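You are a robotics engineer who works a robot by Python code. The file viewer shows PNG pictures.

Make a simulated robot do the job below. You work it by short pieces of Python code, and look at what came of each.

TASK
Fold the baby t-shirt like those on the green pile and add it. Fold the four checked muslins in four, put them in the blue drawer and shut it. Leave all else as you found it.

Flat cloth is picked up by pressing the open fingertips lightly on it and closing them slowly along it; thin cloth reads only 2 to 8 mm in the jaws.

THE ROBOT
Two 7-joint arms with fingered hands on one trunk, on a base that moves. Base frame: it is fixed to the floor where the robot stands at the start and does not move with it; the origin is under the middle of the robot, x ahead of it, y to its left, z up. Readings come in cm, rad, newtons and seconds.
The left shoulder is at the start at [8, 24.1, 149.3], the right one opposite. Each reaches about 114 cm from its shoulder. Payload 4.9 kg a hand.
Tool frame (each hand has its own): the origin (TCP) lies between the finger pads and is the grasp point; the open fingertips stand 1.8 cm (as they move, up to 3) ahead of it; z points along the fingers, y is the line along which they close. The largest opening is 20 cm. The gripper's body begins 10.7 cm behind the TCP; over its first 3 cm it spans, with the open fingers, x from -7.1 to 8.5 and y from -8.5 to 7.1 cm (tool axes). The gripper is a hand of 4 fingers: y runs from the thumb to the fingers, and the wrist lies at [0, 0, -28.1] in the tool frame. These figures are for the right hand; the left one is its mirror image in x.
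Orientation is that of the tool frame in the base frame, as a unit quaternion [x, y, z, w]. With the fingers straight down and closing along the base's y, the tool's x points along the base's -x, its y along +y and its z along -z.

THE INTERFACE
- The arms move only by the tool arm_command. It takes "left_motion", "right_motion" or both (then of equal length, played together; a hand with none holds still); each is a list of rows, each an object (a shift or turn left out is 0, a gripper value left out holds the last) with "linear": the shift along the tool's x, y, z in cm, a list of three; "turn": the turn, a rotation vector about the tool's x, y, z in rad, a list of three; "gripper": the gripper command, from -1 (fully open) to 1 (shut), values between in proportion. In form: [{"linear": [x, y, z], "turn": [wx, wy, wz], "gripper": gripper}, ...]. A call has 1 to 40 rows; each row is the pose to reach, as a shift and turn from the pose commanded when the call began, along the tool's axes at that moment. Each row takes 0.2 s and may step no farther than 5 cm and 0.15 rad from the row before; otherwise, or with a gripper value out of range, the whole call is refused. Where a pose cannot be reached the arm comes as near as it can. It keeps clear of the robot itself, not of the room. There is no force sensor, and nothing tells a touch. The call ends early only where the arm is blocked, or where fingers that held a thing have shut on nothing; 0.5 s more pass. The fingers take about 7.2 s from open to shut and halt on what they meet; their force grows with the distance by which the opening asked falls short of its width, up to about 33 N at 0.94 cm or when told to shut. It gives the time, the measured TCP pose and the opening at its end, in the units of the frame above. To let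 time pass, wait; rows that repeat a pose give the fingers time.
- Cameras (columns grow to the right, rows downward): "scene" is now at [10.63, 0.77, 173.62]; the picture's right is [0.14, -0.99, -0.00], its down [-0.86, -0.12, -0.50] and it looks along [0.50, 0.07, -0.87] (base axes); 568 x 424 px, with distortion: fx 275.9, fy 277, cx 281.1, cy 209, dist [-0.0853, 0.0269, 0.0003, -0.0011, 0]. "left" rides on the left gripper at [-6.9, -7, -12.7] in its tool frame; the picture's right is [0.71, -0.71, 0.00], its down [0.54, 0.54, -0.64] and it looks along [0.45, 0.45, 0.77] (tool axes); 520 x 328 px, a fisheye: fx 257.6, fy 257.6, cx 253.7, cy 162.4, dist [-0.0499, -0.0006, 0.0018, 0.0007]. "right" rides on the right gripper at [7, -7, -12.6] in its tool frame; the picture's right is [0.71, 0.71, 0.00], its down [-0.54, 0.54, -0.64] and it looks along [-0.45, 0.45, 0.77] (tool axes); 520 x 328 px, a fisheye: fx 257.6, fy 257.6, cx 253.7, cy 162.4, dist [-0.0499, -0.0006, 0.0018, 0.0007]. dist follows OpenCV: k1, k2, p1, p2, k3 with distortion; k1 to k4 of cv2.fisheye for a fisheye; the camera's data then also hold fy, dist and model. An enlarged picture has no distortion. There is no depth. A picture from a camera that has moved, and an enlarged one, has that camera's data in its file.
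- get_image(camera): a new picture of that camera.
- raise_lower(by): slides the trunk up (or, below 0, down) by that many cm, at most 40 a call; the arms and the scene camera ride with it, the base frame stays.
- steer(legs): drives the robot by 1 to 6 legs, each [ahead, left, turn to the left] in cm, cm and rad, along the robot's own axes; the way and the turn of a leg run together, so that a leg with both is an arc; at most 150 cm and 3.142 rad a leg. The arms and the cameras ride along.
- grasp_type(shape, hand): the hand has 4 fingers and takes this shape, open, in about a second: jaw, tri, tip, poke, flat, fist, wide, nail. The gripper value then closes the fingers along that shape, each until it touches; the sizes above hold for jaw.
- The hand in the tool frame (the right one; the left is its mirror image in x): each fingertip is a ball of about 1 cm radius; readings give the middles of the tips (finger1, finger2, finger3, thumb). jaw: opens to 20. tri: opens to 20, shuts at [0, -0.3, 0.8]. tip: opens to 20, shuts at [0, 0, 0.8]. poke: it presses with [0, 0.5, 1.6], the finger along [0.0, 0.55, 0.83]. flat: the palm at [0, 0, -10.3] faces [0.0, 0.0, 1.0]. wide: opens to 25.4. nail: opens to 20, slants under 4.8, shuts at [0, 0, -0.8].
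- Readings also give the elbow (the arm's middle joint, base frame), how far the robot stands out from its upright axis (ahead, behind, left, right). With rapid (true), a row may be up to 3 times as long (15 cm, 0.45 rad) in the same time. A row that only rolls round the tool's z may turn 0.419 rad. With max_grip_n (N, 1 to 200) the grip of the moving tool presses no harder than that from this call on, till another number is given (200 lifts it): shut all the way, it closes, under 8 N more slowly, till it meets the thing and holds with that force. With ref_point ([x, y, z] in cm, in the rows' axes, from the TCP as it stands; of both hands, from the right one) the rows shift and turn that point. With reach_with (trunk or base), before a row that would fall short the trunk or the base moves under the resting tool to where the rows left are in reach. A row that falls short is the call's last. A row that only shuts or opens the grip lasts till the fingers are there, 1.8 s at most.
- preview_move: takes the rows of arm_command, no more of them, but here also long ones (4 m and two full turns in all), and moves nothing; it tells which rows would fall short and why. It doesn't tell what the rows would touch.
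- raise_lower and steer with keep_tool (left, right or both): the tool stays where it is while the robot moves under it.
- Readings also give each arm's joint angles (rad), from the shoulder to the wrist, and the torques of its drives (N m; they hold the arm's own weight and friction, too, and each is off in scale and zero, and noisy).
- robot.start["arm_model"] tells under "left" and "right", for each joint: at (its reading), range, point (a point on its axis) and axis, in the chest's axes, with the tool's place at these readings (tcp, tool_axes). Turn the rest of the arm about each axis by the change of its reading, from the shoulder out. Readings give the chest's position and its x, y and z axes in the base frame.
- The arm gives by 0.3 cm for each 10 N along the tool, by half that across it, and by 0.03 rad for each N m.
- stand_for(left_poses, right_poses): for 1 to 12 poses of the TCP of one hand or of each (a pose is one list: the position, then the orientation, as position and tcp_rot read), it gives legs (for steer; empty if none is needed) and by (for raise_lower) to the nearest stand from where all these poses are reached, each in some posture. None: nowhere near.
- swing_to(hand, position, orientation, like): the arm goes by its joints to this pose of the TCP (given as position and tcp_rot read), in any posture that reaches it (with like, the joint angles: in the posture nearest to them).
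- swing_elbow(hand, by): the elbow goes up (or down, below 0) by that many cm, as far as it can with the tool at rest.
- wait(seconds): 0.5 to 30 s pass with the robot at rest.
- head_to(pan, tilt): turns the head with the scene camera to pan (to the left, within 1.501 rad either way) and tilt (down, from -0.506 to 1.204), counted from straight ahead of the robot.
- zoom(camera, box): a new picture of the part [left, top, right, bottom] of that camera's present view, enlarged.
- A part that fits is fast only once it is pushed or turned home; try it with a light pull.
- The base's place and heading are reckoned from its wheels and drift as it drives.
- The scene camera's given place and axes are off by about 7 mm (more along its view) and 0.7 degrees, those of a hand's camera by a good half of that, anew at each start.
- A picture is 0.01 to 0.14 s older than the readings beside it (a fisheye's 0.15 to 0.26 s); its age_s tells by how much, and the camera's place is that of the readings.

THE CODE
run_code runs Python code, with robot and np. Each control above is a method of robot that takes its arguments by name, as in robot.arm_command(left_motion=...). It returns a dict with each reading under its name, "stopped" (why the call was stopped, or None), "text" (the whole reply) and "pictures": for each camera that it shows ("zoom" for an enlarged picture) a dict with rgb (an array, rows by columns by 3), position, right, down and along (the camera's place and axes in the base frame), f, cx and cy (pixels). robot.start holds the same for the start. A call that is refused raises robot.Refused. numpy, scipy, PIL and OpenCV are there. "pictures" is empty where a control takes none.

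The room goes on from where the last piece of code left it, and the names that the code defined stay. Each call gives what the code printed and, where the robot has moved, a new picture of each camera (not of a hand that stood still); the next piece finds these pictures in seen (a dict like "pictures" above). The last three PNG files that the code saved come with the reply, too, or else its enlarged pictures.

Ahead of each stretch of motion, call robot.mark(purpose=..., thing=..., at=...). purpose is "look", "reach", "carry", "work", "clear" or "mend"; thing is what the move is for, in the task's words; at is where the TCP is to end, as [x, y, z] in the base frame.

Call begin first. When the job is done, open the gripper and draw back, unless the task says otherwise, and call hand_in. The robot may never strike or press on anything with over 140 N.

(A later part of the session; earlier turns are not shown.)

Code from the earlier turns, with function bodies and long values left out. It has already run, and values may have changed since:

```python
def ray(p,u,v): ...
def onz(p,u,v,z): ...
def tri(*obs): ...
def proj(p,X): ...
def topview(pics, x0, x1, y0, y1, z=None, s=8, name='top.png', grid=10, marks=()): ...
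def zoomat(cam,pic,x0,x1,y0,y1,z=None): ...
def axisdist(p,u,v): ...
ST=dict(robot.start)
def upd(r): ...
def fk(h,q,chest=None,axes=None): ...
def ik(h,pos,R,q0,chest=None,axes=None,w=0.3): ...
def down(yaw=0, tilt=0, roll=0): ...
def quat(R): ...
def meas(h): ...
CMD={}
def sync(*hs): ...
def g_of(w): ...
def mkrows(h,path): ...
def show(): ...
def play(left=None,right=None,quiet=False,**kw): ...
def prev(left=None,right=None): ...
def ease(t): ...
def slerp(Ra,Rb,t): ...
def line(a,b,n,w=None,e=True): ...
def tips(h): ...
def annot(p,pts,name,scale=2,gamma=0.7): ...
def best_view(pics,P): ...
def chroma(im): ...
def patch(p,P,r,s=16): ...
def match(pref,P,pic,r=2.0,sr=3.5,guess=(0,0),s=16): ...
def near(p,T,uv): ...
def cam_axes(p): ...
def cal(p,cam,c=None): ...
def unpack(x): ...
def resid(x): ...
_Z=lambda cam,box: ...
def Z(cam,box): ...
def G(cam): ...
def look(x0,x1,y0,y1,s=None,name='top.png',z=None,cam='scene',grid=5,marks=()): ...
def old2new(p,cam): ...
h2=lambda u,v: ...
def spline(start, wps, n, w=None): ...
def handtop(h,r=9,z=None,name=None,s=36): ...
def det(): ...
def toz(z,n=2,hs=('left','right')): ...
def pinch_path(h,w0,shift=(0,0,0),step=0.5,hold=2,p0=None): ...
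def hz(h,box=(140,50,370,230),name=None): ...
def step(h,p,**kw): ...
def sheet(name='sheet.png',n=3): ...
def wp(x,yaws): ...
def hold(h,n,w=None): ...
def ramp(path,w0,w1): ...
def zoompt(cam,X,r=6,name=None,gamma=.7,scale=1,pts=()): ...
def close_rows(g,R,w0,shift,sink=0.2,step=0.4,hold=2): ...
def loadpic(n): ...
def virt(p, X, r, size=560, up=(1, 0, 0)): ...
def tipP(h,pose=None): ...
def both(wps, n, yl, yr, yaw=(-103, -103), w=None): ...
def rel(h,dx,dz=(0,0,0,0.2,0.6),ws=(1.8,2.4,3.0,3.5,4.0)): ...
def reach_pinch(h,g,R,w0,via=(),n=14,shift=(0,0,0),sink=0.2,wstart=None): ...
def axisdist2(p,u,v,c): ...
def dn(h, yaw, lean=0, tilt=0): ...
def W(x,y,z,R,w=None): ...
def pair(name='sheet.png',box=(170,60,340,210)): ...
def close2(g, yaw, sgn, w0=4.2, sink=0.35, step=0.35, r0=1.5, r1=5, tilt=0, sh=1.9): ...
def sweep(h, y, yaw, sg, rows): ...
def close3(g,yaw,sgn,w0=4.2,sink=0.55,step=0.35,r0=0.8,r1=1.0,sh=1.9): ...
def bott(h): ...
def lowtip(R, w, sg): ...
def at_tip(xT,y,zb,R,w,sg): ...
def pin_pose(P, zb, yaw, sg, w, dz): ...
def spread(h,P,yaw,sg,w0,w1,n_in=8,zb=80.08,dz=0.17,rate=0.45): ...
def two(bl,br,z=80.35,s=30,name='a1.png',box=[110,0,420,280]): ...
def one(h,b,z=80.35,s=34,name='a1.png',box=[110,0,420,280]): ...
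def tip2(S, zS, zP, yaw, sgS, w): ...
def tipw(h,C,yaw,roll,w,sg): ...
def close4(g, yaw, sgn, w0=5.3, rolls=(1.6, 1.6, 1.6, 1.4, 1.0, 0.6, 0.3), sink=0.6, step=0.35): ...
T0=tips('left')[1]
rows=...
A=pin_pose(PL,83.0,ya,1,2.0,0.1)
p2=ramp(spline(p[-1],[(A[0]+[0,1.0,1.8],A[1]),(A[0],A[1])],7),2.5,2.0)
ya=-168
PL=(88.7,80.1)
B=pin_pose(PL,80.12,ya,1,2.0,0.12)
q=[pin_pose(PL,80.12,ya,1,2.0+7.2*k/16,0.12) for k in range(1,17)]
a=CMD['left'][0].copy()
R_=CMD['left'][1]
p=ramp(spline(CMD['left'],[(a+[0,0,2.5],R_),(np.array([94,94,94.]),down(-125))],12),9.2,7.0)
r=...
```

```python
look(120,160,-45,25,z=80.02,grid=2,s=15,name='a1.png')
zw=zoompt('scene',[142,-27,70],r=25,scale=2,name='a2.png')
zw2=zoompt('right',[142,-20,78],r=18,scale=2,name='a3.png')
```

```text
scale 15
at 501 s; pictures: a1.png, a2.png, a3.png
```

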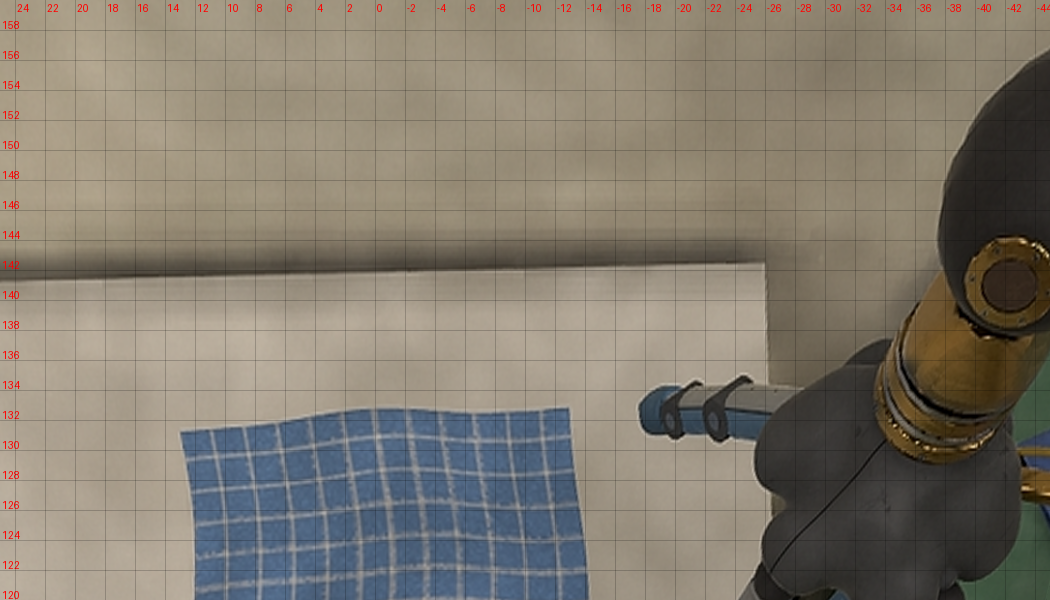

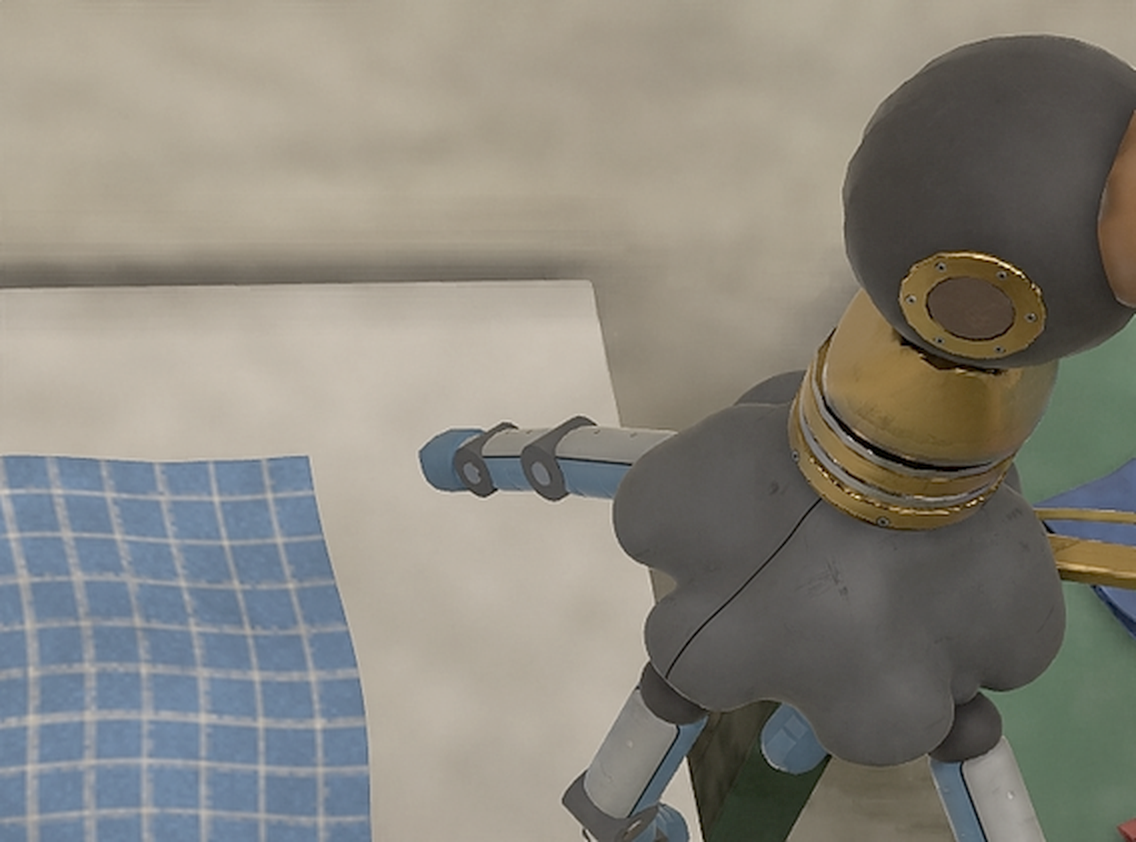

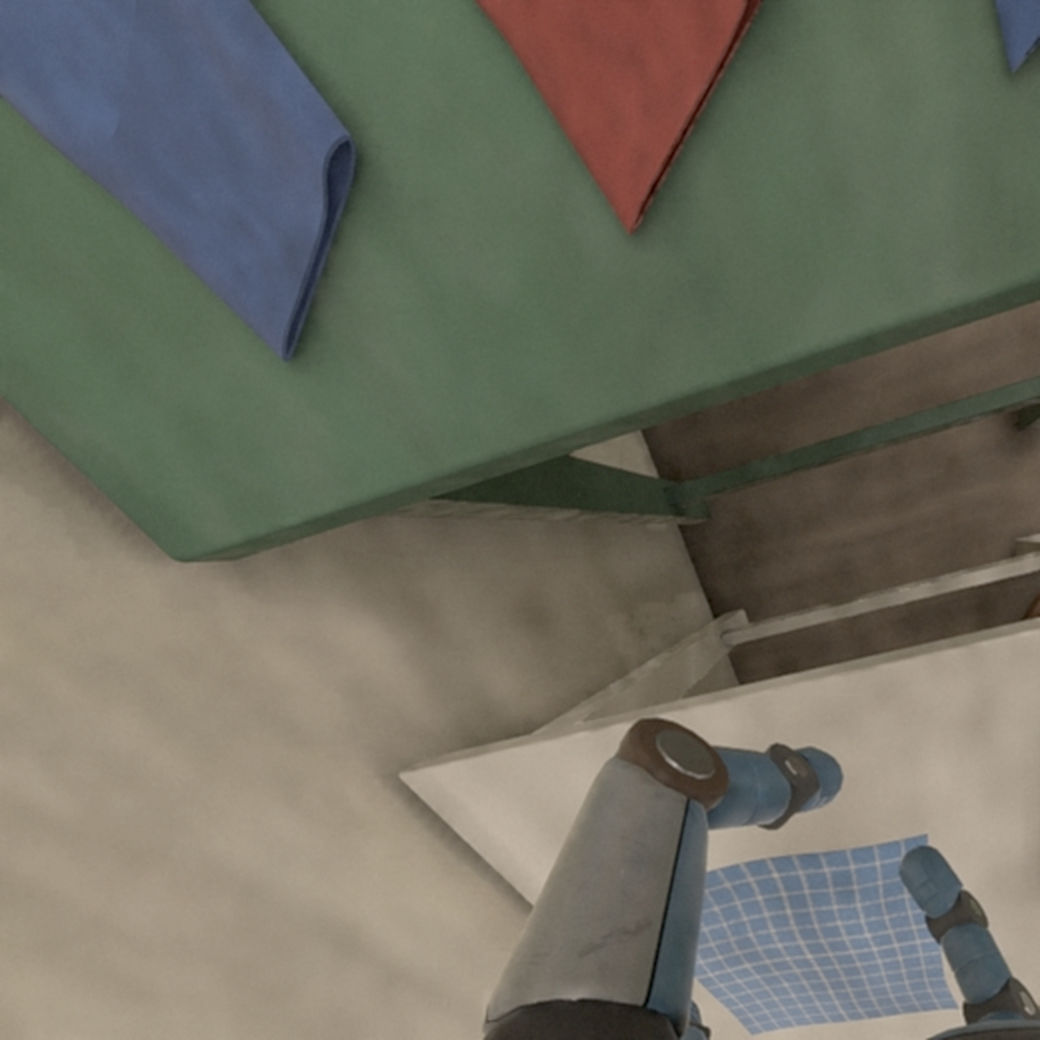

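```python
for uv in [(700,580),(645,435),(738,680)]: print(onz(zw2,*h2(*uv),0))
zk=Z('right',[100,60,200,160]); annot(zk,[],'a1.png',scale=1); print(zk['rgb'].shape)
p_=G('right'); P_,R_=meas('right')
for uv in [(147,103),(121,98),(168,112),(146,81)]:
    o,d=ray(p_,*uv); ot=R_.T@(o-P_); dt=R_.T@d; t=(1.1-ot[0])/dt[0]; print(uv,(ot+t*dt).round(2))
```

```text
[143.93 -31.09   0.  ]
[144.34 -52.91   0.  ]
[143.52 -10.52   0.  ]
(520, 520, 3)
(147, 103) [ 1.1  -7.04 -4.95]
(121, 98) [ 1.1  -7.92 -5.65]
(168, 112) [ 1.1  -6.17 -4.6 ]
(146, 81) [ 1.1  -7.64 -3.75]
at 501 s; pictures: a1.png
```

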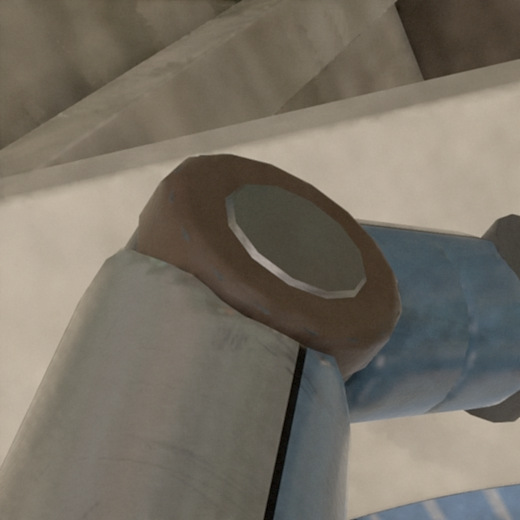

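```python
gL=np.array([129.3,10.2,81.66]); RL=down(-103,0,0); gR=np.array([130.7,-11.5,81.66]); RR=down(77,0,0.3)
pl=ramp(spline(CMD['left'],[(gL+[-7,2.5,6.5],down(-105)),(gL+[0,0,1.2],RL)],18),7,4.3); pl+=line(pl[-1],(gL,RL),3,w=4.3)
pr=spline(CMD['right'],[(gR+[-4,-3,6.5],down(74)),(gR+[0,0,1.2],RR)],18,w=4.3); pr+=line(pr[-1],(gR,RR),3,w=4.3)
cl=close4(gL,-103,-1,w0=4.3,rolls=(0.3,0.3,0.2,0),sink=0.55); cr=close4(gR,77,+1,w0=4.3,rolls=(-0.3,-0.3,-0.6,-1,-1.5,-2),sink=0.55)
r=prev(left=pl+cl,right=pr+cr)
if 'every row' in r['text']:
    robot.mark(purpose='reach',thing='blue muslin',at=gL.tolist())
    play(left=pl,right=pr,quiet=True,max_grip_n=10); bott('left'); bott('right'); pair()
```

```text
every row is in reach
left fingertips at the last pose, as now bent (base frame): [[124.2, -3.6, 82.3], [131.8, 9.5, 80.3], [130.7, 24.7, 82.4], [123.1, 11.5, 80.2]]
right fingertips at the last pose, as now bent (base frame): [[125.5, -25.4, 82.4], [125.9, -10.6, 80.2], [132.1, 3.0, 82.5], [131.9, -11.9, 80.4]]
left z 81.88 w 4.33 bottoms [81.89 80.15 82.2  80.25]
right z 81.89 w 4.4 bottoms [82.21 80.01 82.35 80.14]
at 506 s; pictures: scene, right, left, sheet.png
```

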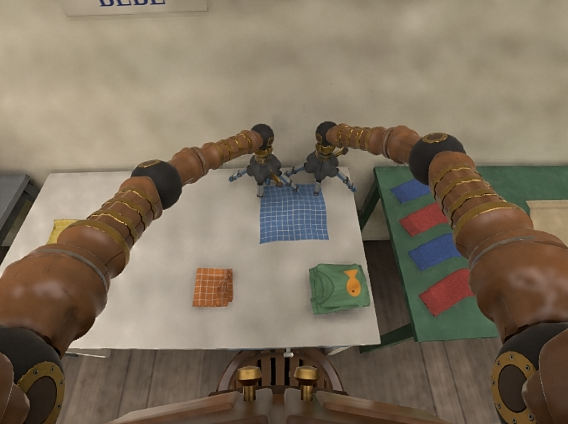

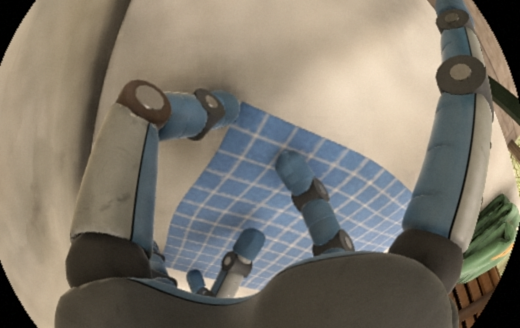

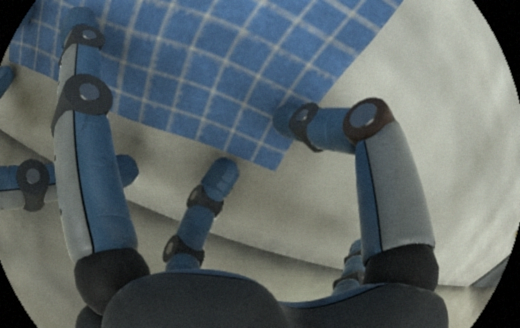

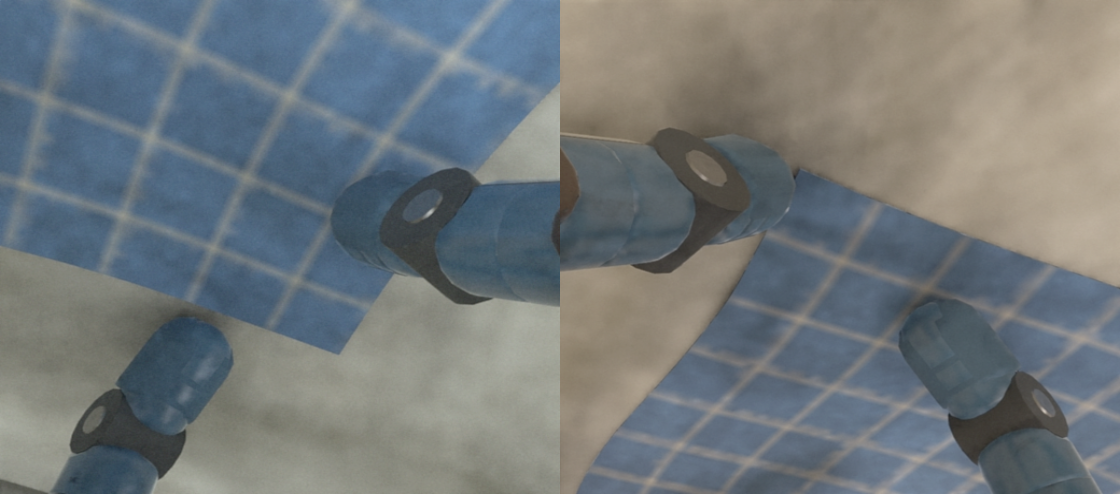

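```python
play(left=cl[:4],right=cr[:4],quiet=True); bott('left'); bott('right'); pair('a1.png')
```

```text
left z 81.48 w 3.15 bottoms [80.67 80.07 81.03 80.17]
right z 81.42 w 3.26 bottoms [80.08 80.2  80.23 80.23]
at 507 s; pictures: scene, right, left, a1.png
```

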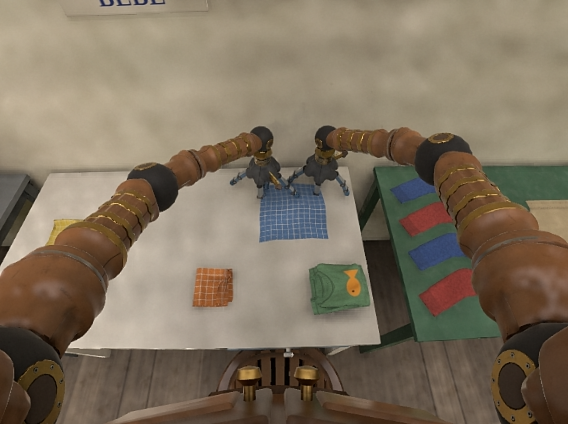

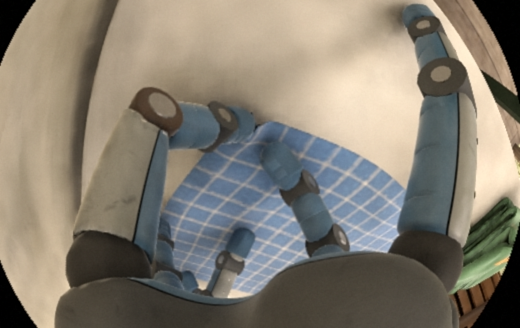

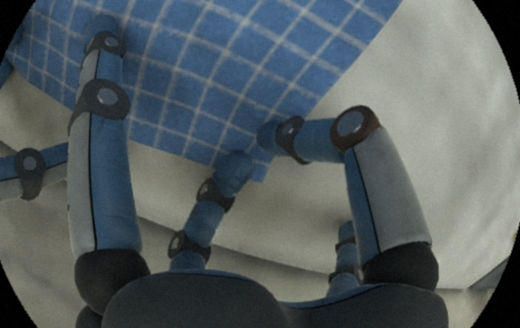

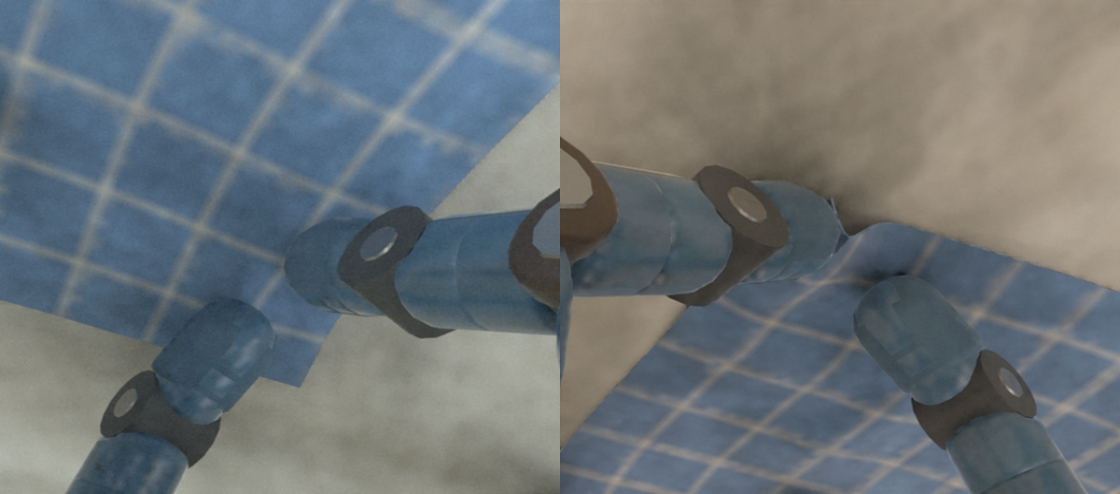

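```python
play(left=cl[4:],right=cr[4:],quiet=True); bott('left'); bott('right'); det(); pair('a1.png')
```

```text
left z 81.42 w 1.92 bottoms [79.86 80.13 79.99 80.22]
right z 81.42 w 2.04 bottoms [79.88 80.16 79.97 80.11]
  left cmd z 81.11 meas z 81.42 w 1.92 tips [-0.09  0.92  0.29] [ 0.   -1.07  0.2 ] tq [ 0.38 31.92  7.01  3.86  0.06 -0.36  0.  ]
  right cmd z 81.11 meas z 81.42 w 2.04 tips [0.02 0.82 0.23] [-0.02 -1.2   0.36] tq [-0.86 27.64  8.89 -1.52  0.4   0.01  0.17]
at 511 s; pictures: scene, right, left, a1.png
```

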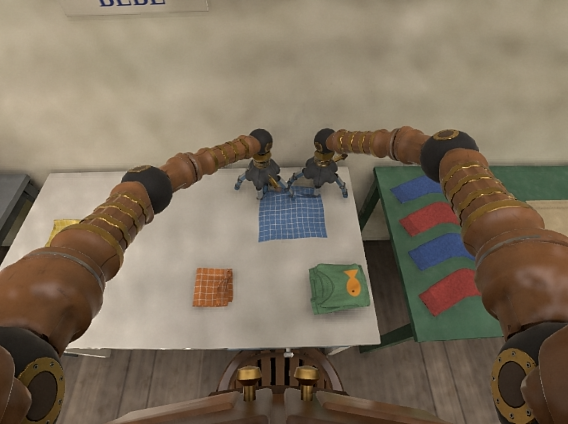

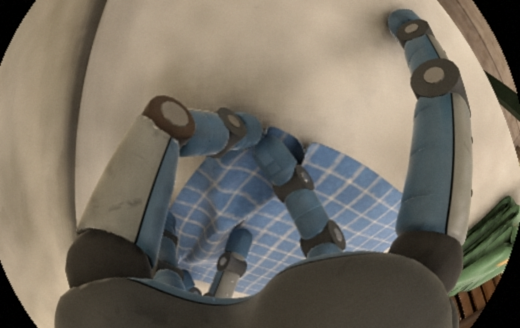

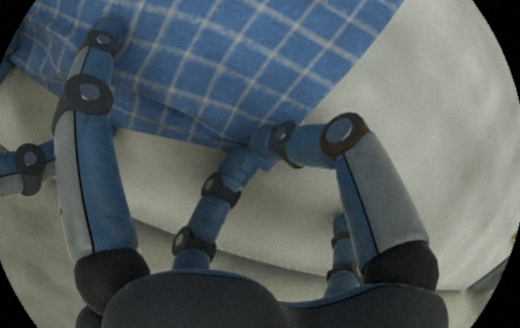

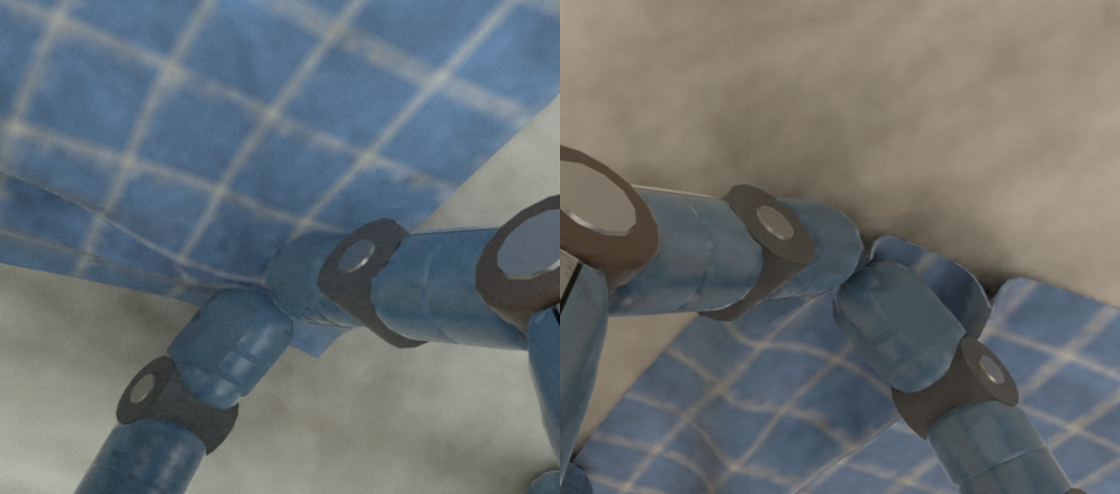

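```python
aL=CMD['left'][0].copy(); aR=CMD['right'][0].copy(); print(aL,aR)
pl=spline(CMD['left'],[(aL+[-0.7,0.0,2.8],down(-103,0,-1)),(aL+[-2.4,0.0,5.2],down(-103,0,-4))],7)
pr=spline(CMD['right'],[(aR+[-0.7,-0.1,2.8],down(77,0,2)),(aR+[-2.4,-0.4,5.2],down(77,0,4))],7)
robot.mark(purpose='work',thing='blue muslin',at=[109.5,10,83.3])
play(left=pl,right=pr,quiet=True); det(); pair(box=(130,20,380,240)); zoompt('scene',[120,0,83],r=20,scale=2,name='a1.png');
```

```text
[127.4   10.64  81.11] [128.8  -11.06  81.11]
STOPPED stopped in row 7 (left hand): the held thing left the tool; the commanded pose is now the measured one
clock: 513.0
left_position: [125.01, 10.51, 86.35]
left_tcp_rot: [0.781, 0.624, 0.021, 0.027]
left_width: 0.0
left_shape: tip
left_fingertips: [[-14.5, 0.03, -1.33], [-0.01, 0.99, 0.93], [14.58, -0.06, -1.27], [0.05, -0.9, 0.79]]
left_joint angles: [0.414, 1.044, -1.653, 1.237, 1.04, -1.279, 0.688]
left_joint torques: [-0.66, 33.54, 12.18, 5.53, -0.06, 0.07, 0.04]
left_elbow: [94.9, 39.8, 126.2]
right_position: [126.44, -11.55, 86.31]
right_tcp_rot: [-0.621, 0.783, -0.025, 0.022]
right_width: 1.59
right_shape: tip
right_fingertips: [[11.63, -0.02, 0.61], [0.04, 0.69, 0.36], [-11.49, 0.01, 0.57], [-0.01, -1.2, 0.44]]
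right_joint angles: [0.436, 1.37, -2.133, 1.253, 1.461, -0.944, -1.977]
right_joint torques: [-1.01, 32.32, 13.62, -1.75, 0.0, 0.22, 0.1]
right_elbow: [99.2, -35.2, 137.9]
left joints allow a turn about the tool's z of: [3.665, -2.618]
right joints allow a turn about the tool's z of: [5.061, -0.873]
trunk travel left (down, up): [-50.8, 33.2]
robot x, y, heading: [50.13, 4.01, 0.007]
stands out: [83.0, 30.0, 44.0, 48.0]
chest position: [51.09, 3.8, 148.99]
chest axes: [[1.0, 0.0049, -0.0058], [-0.0049, 1.0, 0.0002], [0.0058, -0.0002, 1.0]]
head pan, tilt: [0.0, 1.0]
stopped in row 7 (left hand): the held thing left the tool; the commanded pose is now the measured one
  left cmd z 86.35 meas z 86.35 w 0.0 tips [-0.01  0.99  0.93] [ 0.05 -0.9   0.79] tq [-0.66 33.54 12.18  5.53 -0.06  0.07  0.04]
  right cmd z 86.31 meas z 86.31 w 1.59 tips [0.04 0.69 0.36] [-0.01 -1.2   0.44] tq [-1.01 32.32 13.62 -1.75  0.    0.22  0.1 ]
at 513 s; pictures: scene, right, left, sheet.png, a1.png
```

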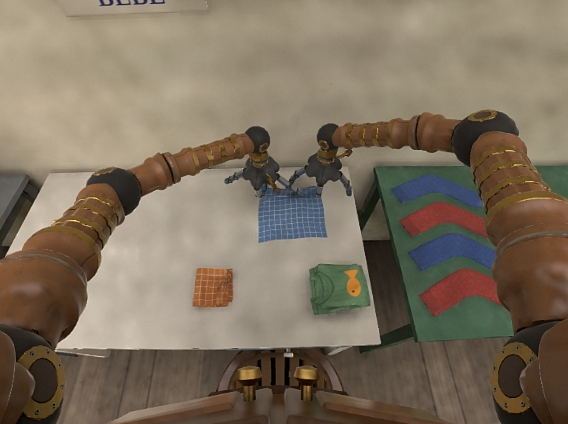

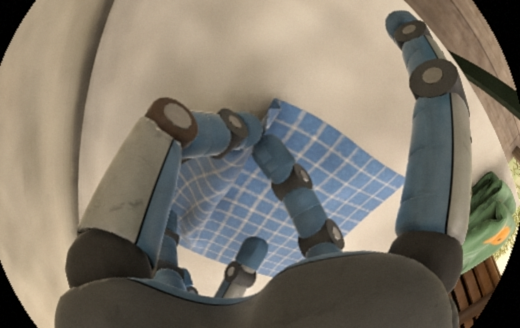

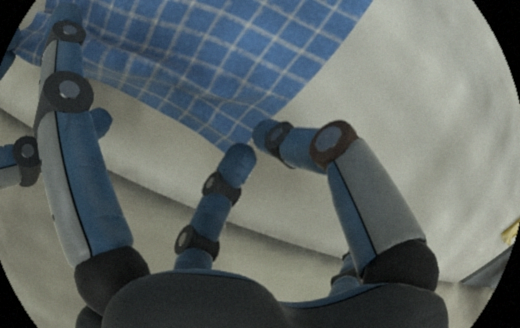

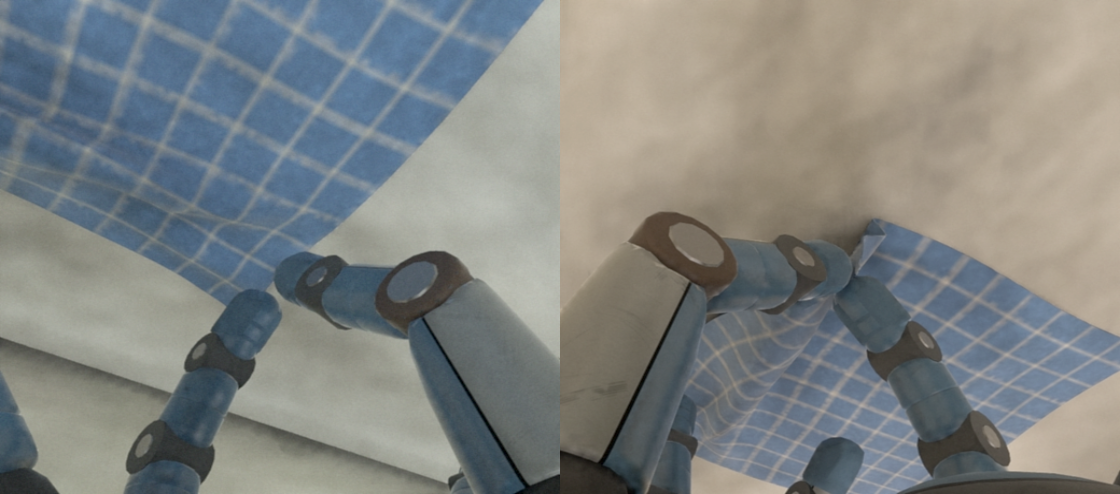

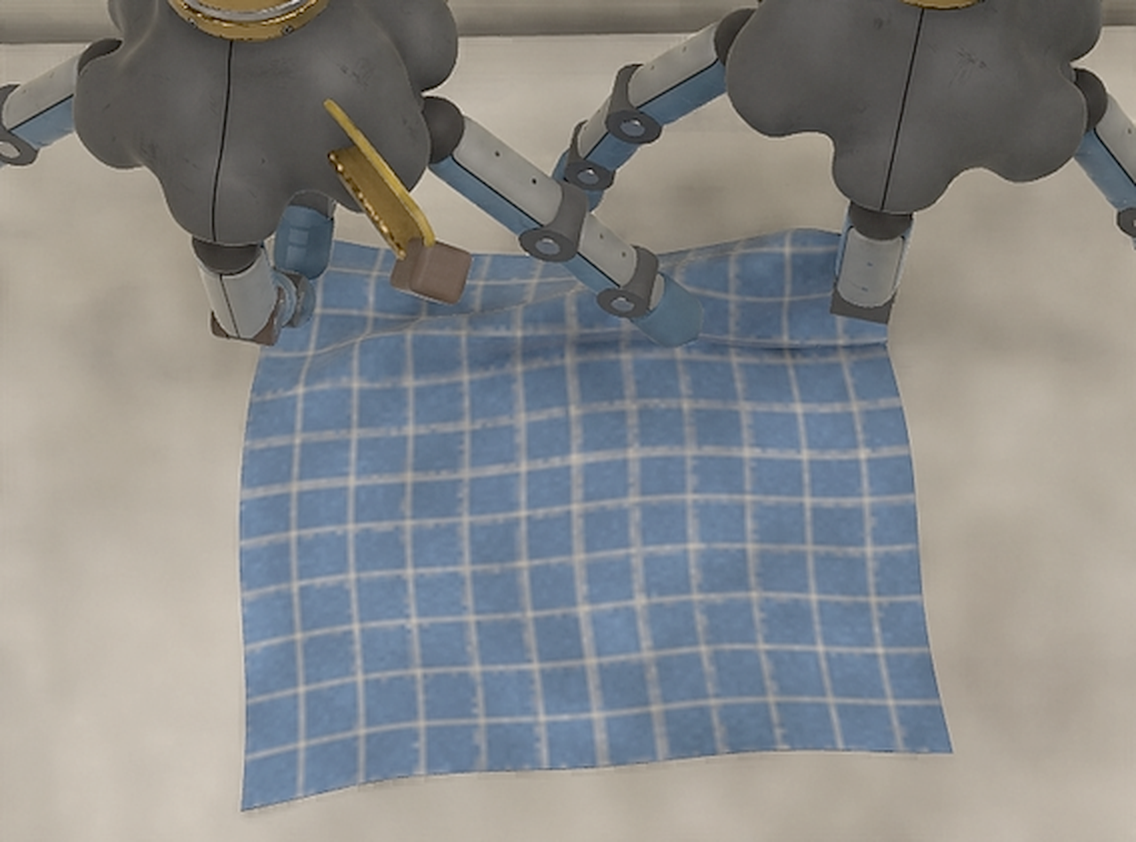

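```python
one('left',(116,136,-6,18),name='a1.png',z=80.15,s=36); look(100,136,-18,18,z=80.15,grid=2,s=24);
```

```text
scale 24
at 513 s; pictures: a1.png, top.png
```

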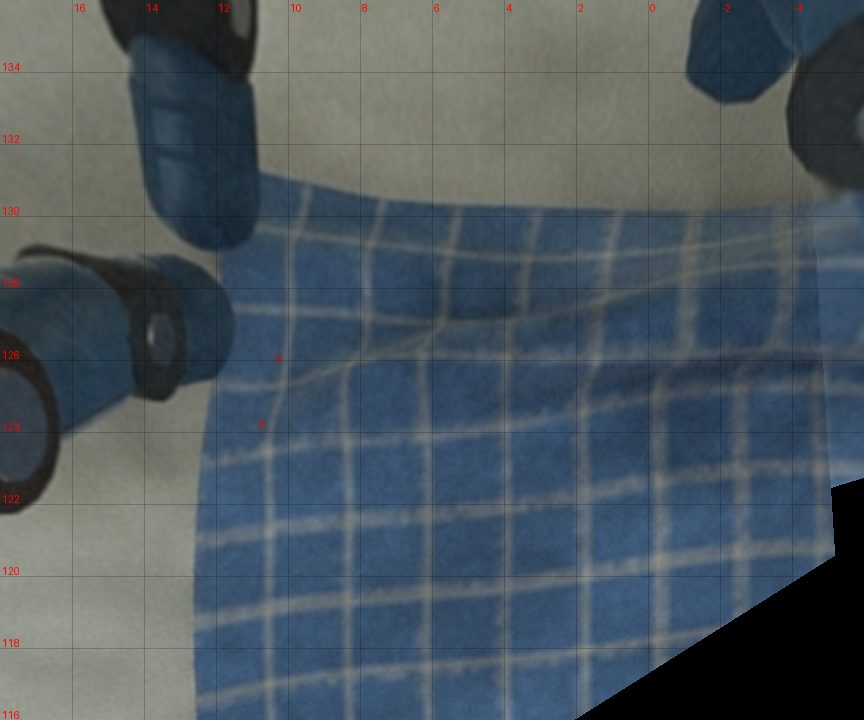

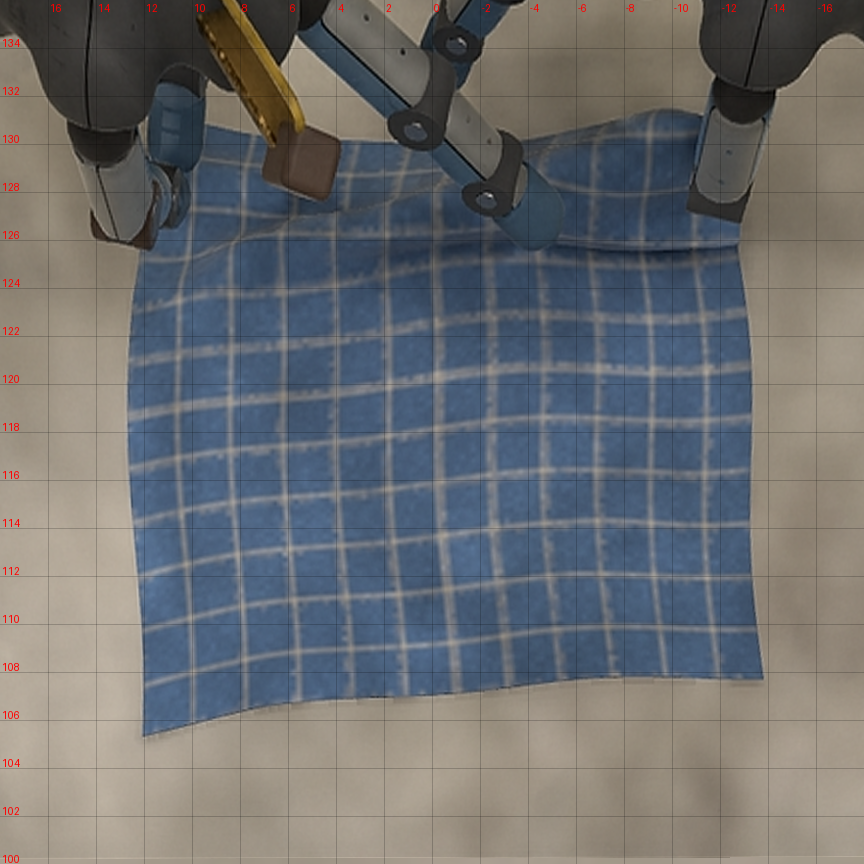

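```python
ya=-113; gL=np.array([128.7,9.5,81.64]); RL=down(ya,0,0.8)
robot.mark(purpose='mend',thing='blue muslin',at=gL.tolist())
p=spline(CMD['left'],[(gL+[-1.0,0.3,3.3],down(ya,0,0)),(gL+[0,0,1.2],RL)],9,w=4.6); p+=line(p[-1],(gL,RL),3,w=4.6)
c=close4(gL,ya,-1,w0=4.6,rolls=(0.8,0.8,0.6,0.3,0),sink=0.55); ims=[]
step('left',p,max_grip_n=11); bott('left')
step('left',c[:4]); bott('left'); sheet(n=2)
```

```text
z 81.92 w 4.66 [0.01 3.3  0.89] [-0.04 -3.23  0.78] [-14.65   0.    -1.35]
left z 81.92 w 4.66 bottoms [82.29 80.   82.17 80.17]
z 81.36 w 3.59 [-0.02  1.36  0.08] [-0.07 -1.75  0.22] [-12.37   0.01   0.29]
left z 81.36 w 3.59 bottoms [80.12 80.26 79.94 80.16]
at 517 s; pictures: scene, left, sheet.png
```

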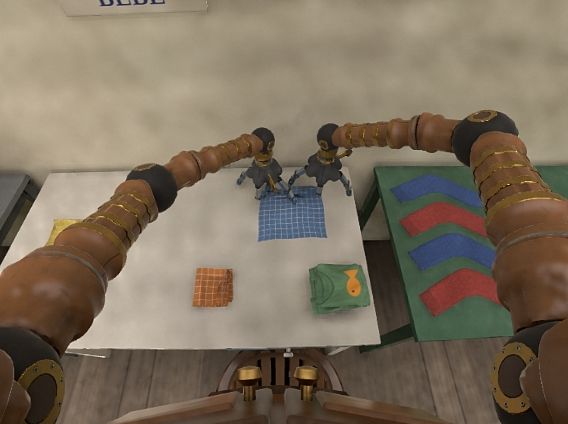

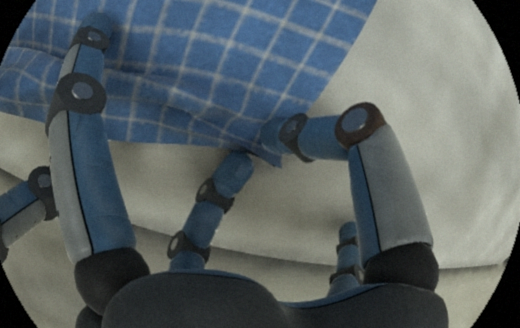

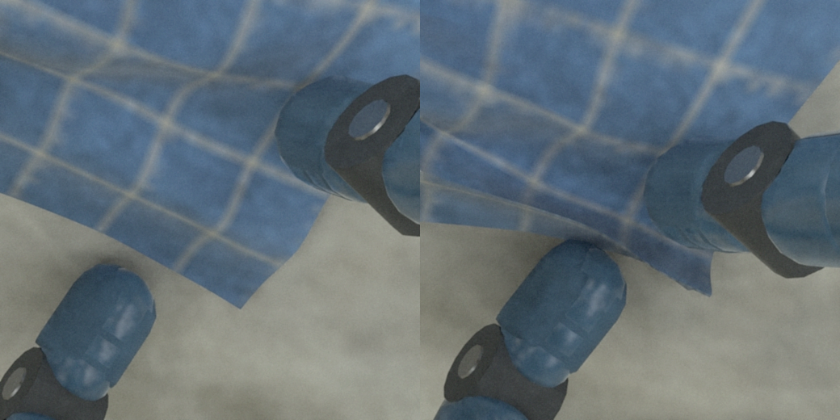

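```python
step('left',c[4:]); bott('left')
aL=CMD['left'][0].copy(); print(aL)
robot.mark(purpose='work',thing='blue muslin',at=[110,10,83.3])
pl=spline(CMD['left'],[(aL+[-0.7,0.0,2.8],down(-112,0,-1)),(np.array([124.2,10.2,86.4]),down(-108,0,-4)),(np.array([119.5,10.2,89.0]),down(-103,0,-8))],13)
pr=hold('right',6)+spline(CMD['right'],[(np.array([121.3,-12.0,89.7]),down(77,0,8))],7)
play(left=pl,right=pr,quiet=True); det(); pair(box=(130,20,380,240)); zoompt('scene',[117,0,83],r=20,scale=2,name='a1.png');
```

```text
z 81.48 w 1.74 [-0.01  0.95  0.33] [-0.01 -1.03  0.35] [-11.73   0.     0.45]
left z 81.48 w 1.74 bottoms [80.07 80.15 79.85 80.13]
[126.77  10.32  81.09]
  left cmd z 89.00 meas z 89.00 w 1.7 tips [-0.01  0.95  0.33] [-0.07 -1.09  0.38] tq [-0.42 30.17 13.17  6.12 -0.17 -0.06  0.03]
  right cmd z 89.70 meas z 89.69 w 1.59 tips [0.04 0.69 0.36] [-0.01 -1.2   0.44] tq [-1.05 29.88 14.35 -0.78 -0.08  0.18  0.16]
at 523 s; pictures: scene, right, left, sheet.png, a1.png
```

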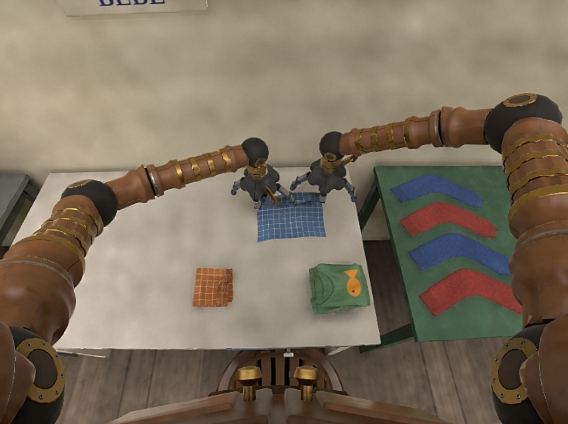

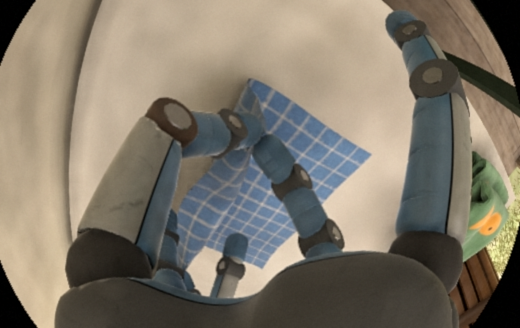

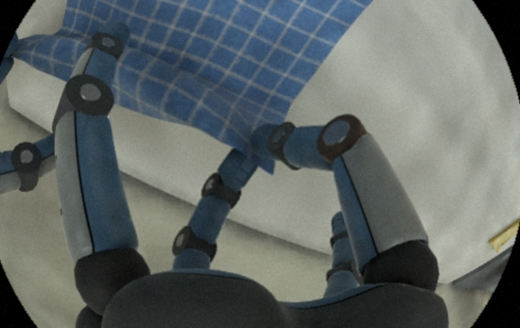

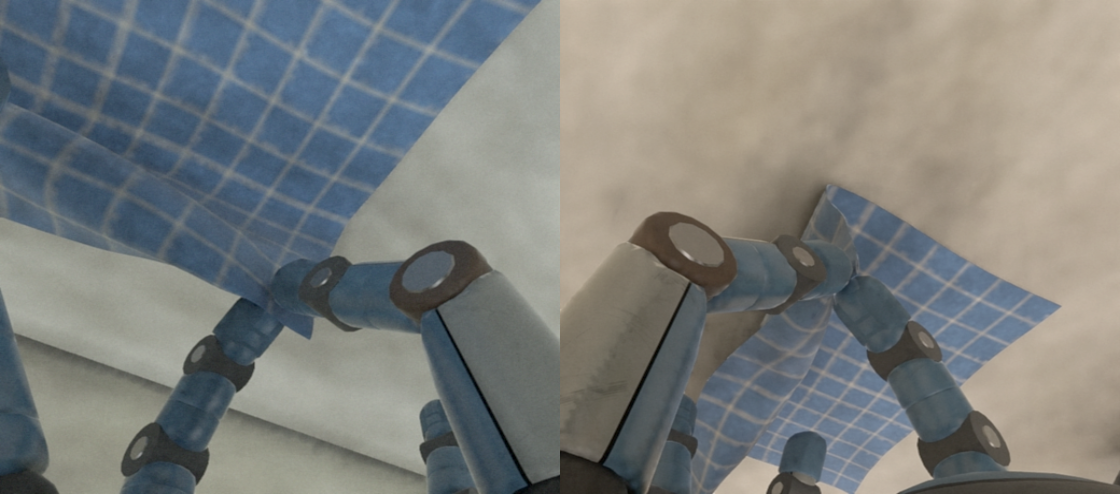

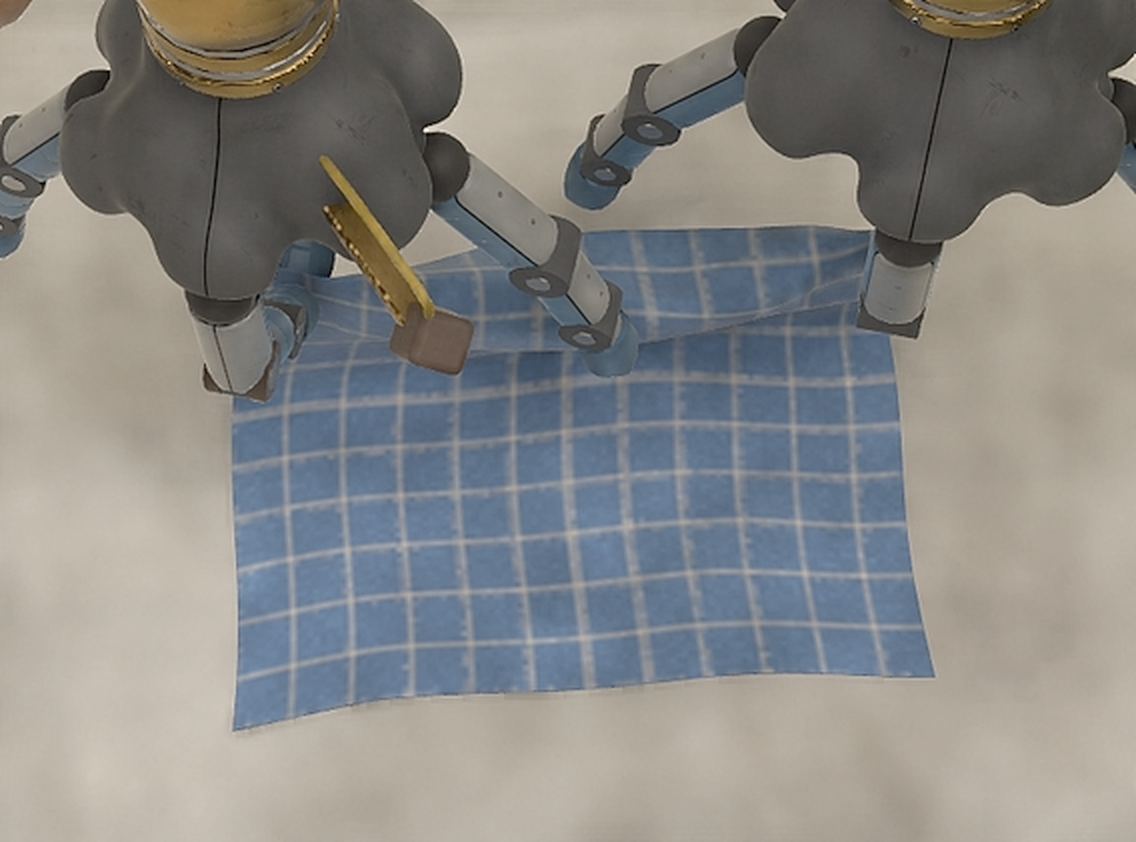

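```python
pl=spline(CMD['left'],[(np.array([114.6,10.0,88.2]),down(-103,0,-14)),(np.array([110.9,9.8,85.6]),down(-103,0,-16)),(np.array([109.6,9.8,83.2]),down(-103,0,-12))],11)
pr=spline(CMD['right'],[(np.array([116.2,-12.3,88.9]),down(77,0,12)),(np.array([112.3,-12.5,86.0]),down(77,0,14)),(np.array([110.9,-12.5,83.2]),down(77,0,10))],11)
play(left=pl,right=pr,quiet=True); two((102,124,-2,16),(102,124,-18,0),z=80.3); look(100,126,-18,18,z=80.4,grid=2,s=28); pair(box=(100,0,420,280))
```

```text
scale 28
at 526 s; pictures: scene, right, left, a1.png, top.png, sheet.png
```

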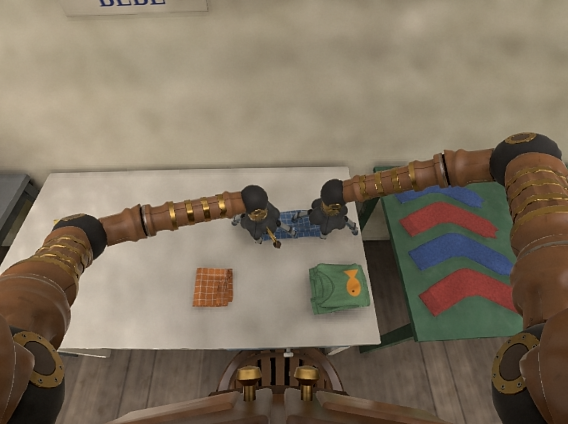

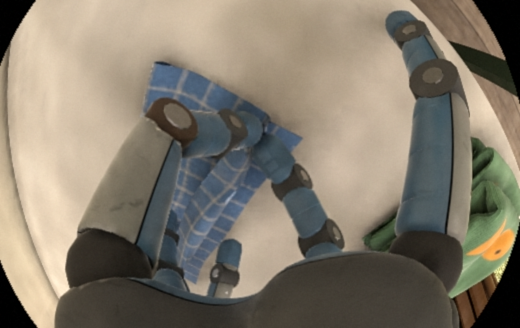

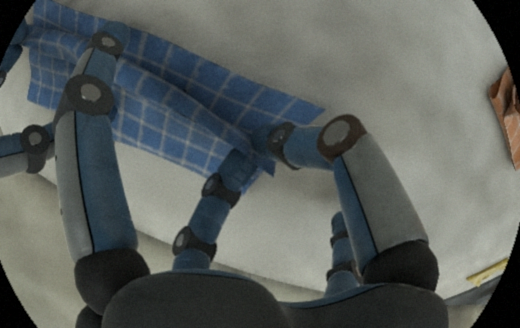

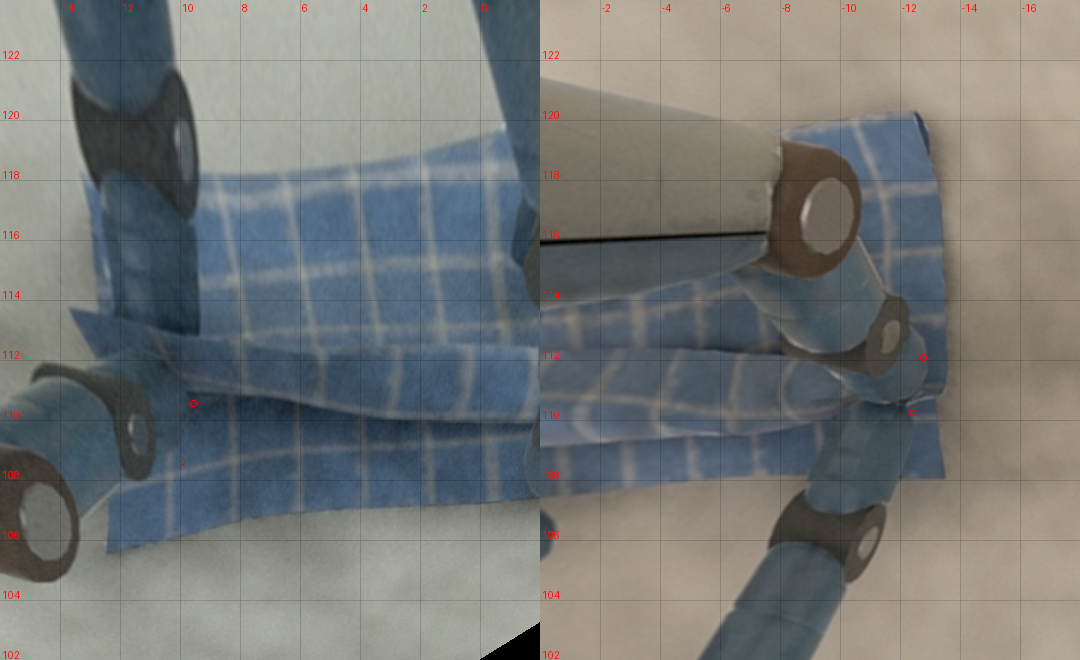

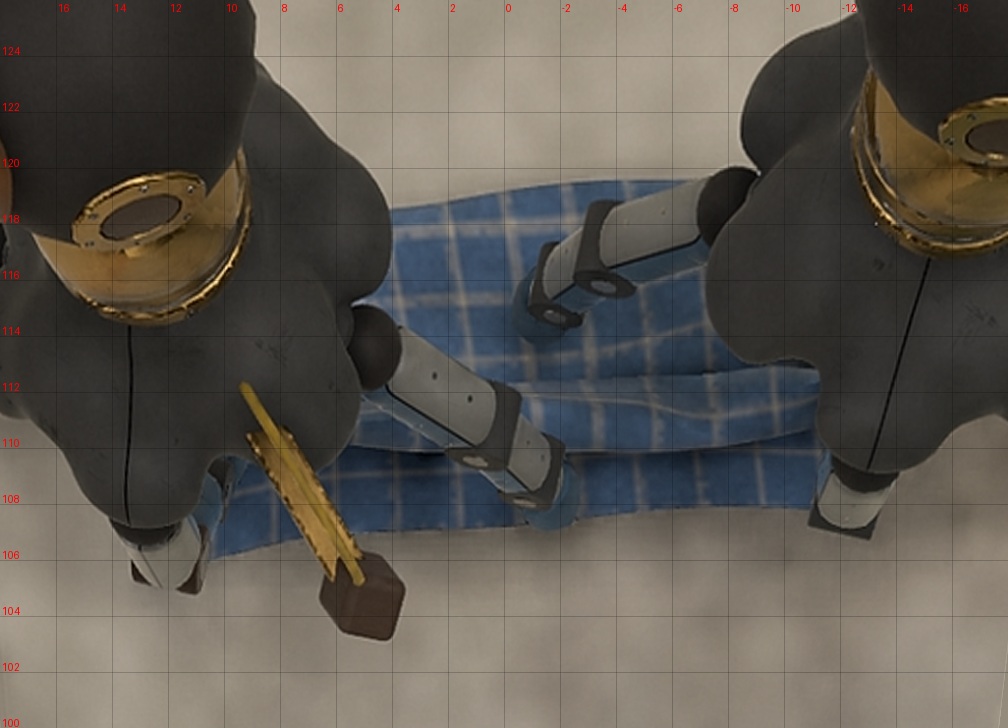

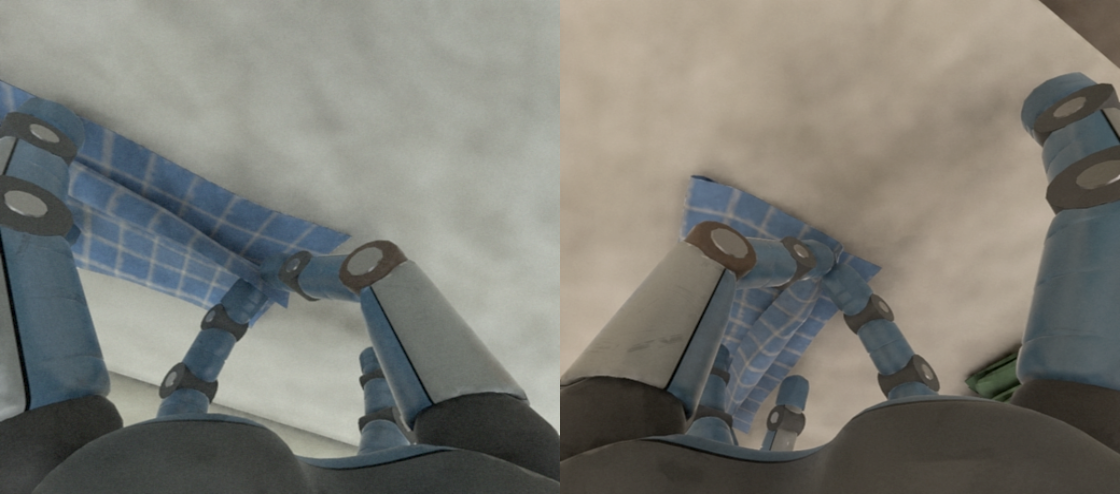

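```python
TL=tips('left')[1]; TR=tips('right')[3]
rows=[(-0.1,-0.1,1.0,2.0),(-0.4,-0.2,0.7,2.4),(-0.9,-0.2,0.3,2.8),(-1.6,-0.1,0,3.0),(-2.3,0.3,0,3.0),(-2.7,1.3,0,3.0)]
pl=[tipw('left',TL+[dx,0,dz],-103,-12*f,w,+1) for dx,dz,f,w in rows]
pr=[tipw('right',TR+[dx,0,dz],77,10*f,w,-1) for dx,dz,f,w in rows]
robot.mark(purpose='clear',thing='blue muslin',at=[112,-36,93])
pr2=ramp(spline(pr[-1],[(pr[-1][0]+[1.5,-4,5],down(74)),(np.array([112,-36,93.]),down(35))],17),3,4.2)
PL=(117.3,-0.8); ya=-87
A=pin_pose(PL,82.6,ya,1,2.3,0.1)
pl2=spline(pl[-1],[(pl[-1][0]+[0.5,0.3,2.0],down(-103))],3,w=3.0); pl2+=[pl2[-1]]*2
pl2+=ramp(spline(pl2[-1],[(A[0]+[-1,3,1.5],down(-91)),(A[0],A[1])],12),3,2.3)
play(left=pl+pl2,right=pr+pr2,quiet=True); bott('left'); print(tips('left')[[1,3]])
one('left',(102,124,-17,16),name='a1.png',z=80.35,s=32); zoompt('scene',[112,0,80.4],r=17,scale=2,name='a2.png');
```

```text
left z 84.45 w 2.29 bottoms [84.74 82.62 84.81 82.67]
[[117.26  -0.88  83.62]
 [113.13  -0.98  83.67]]
at 531 s; pictures: scene, right, left, a1.png, a2.png
```

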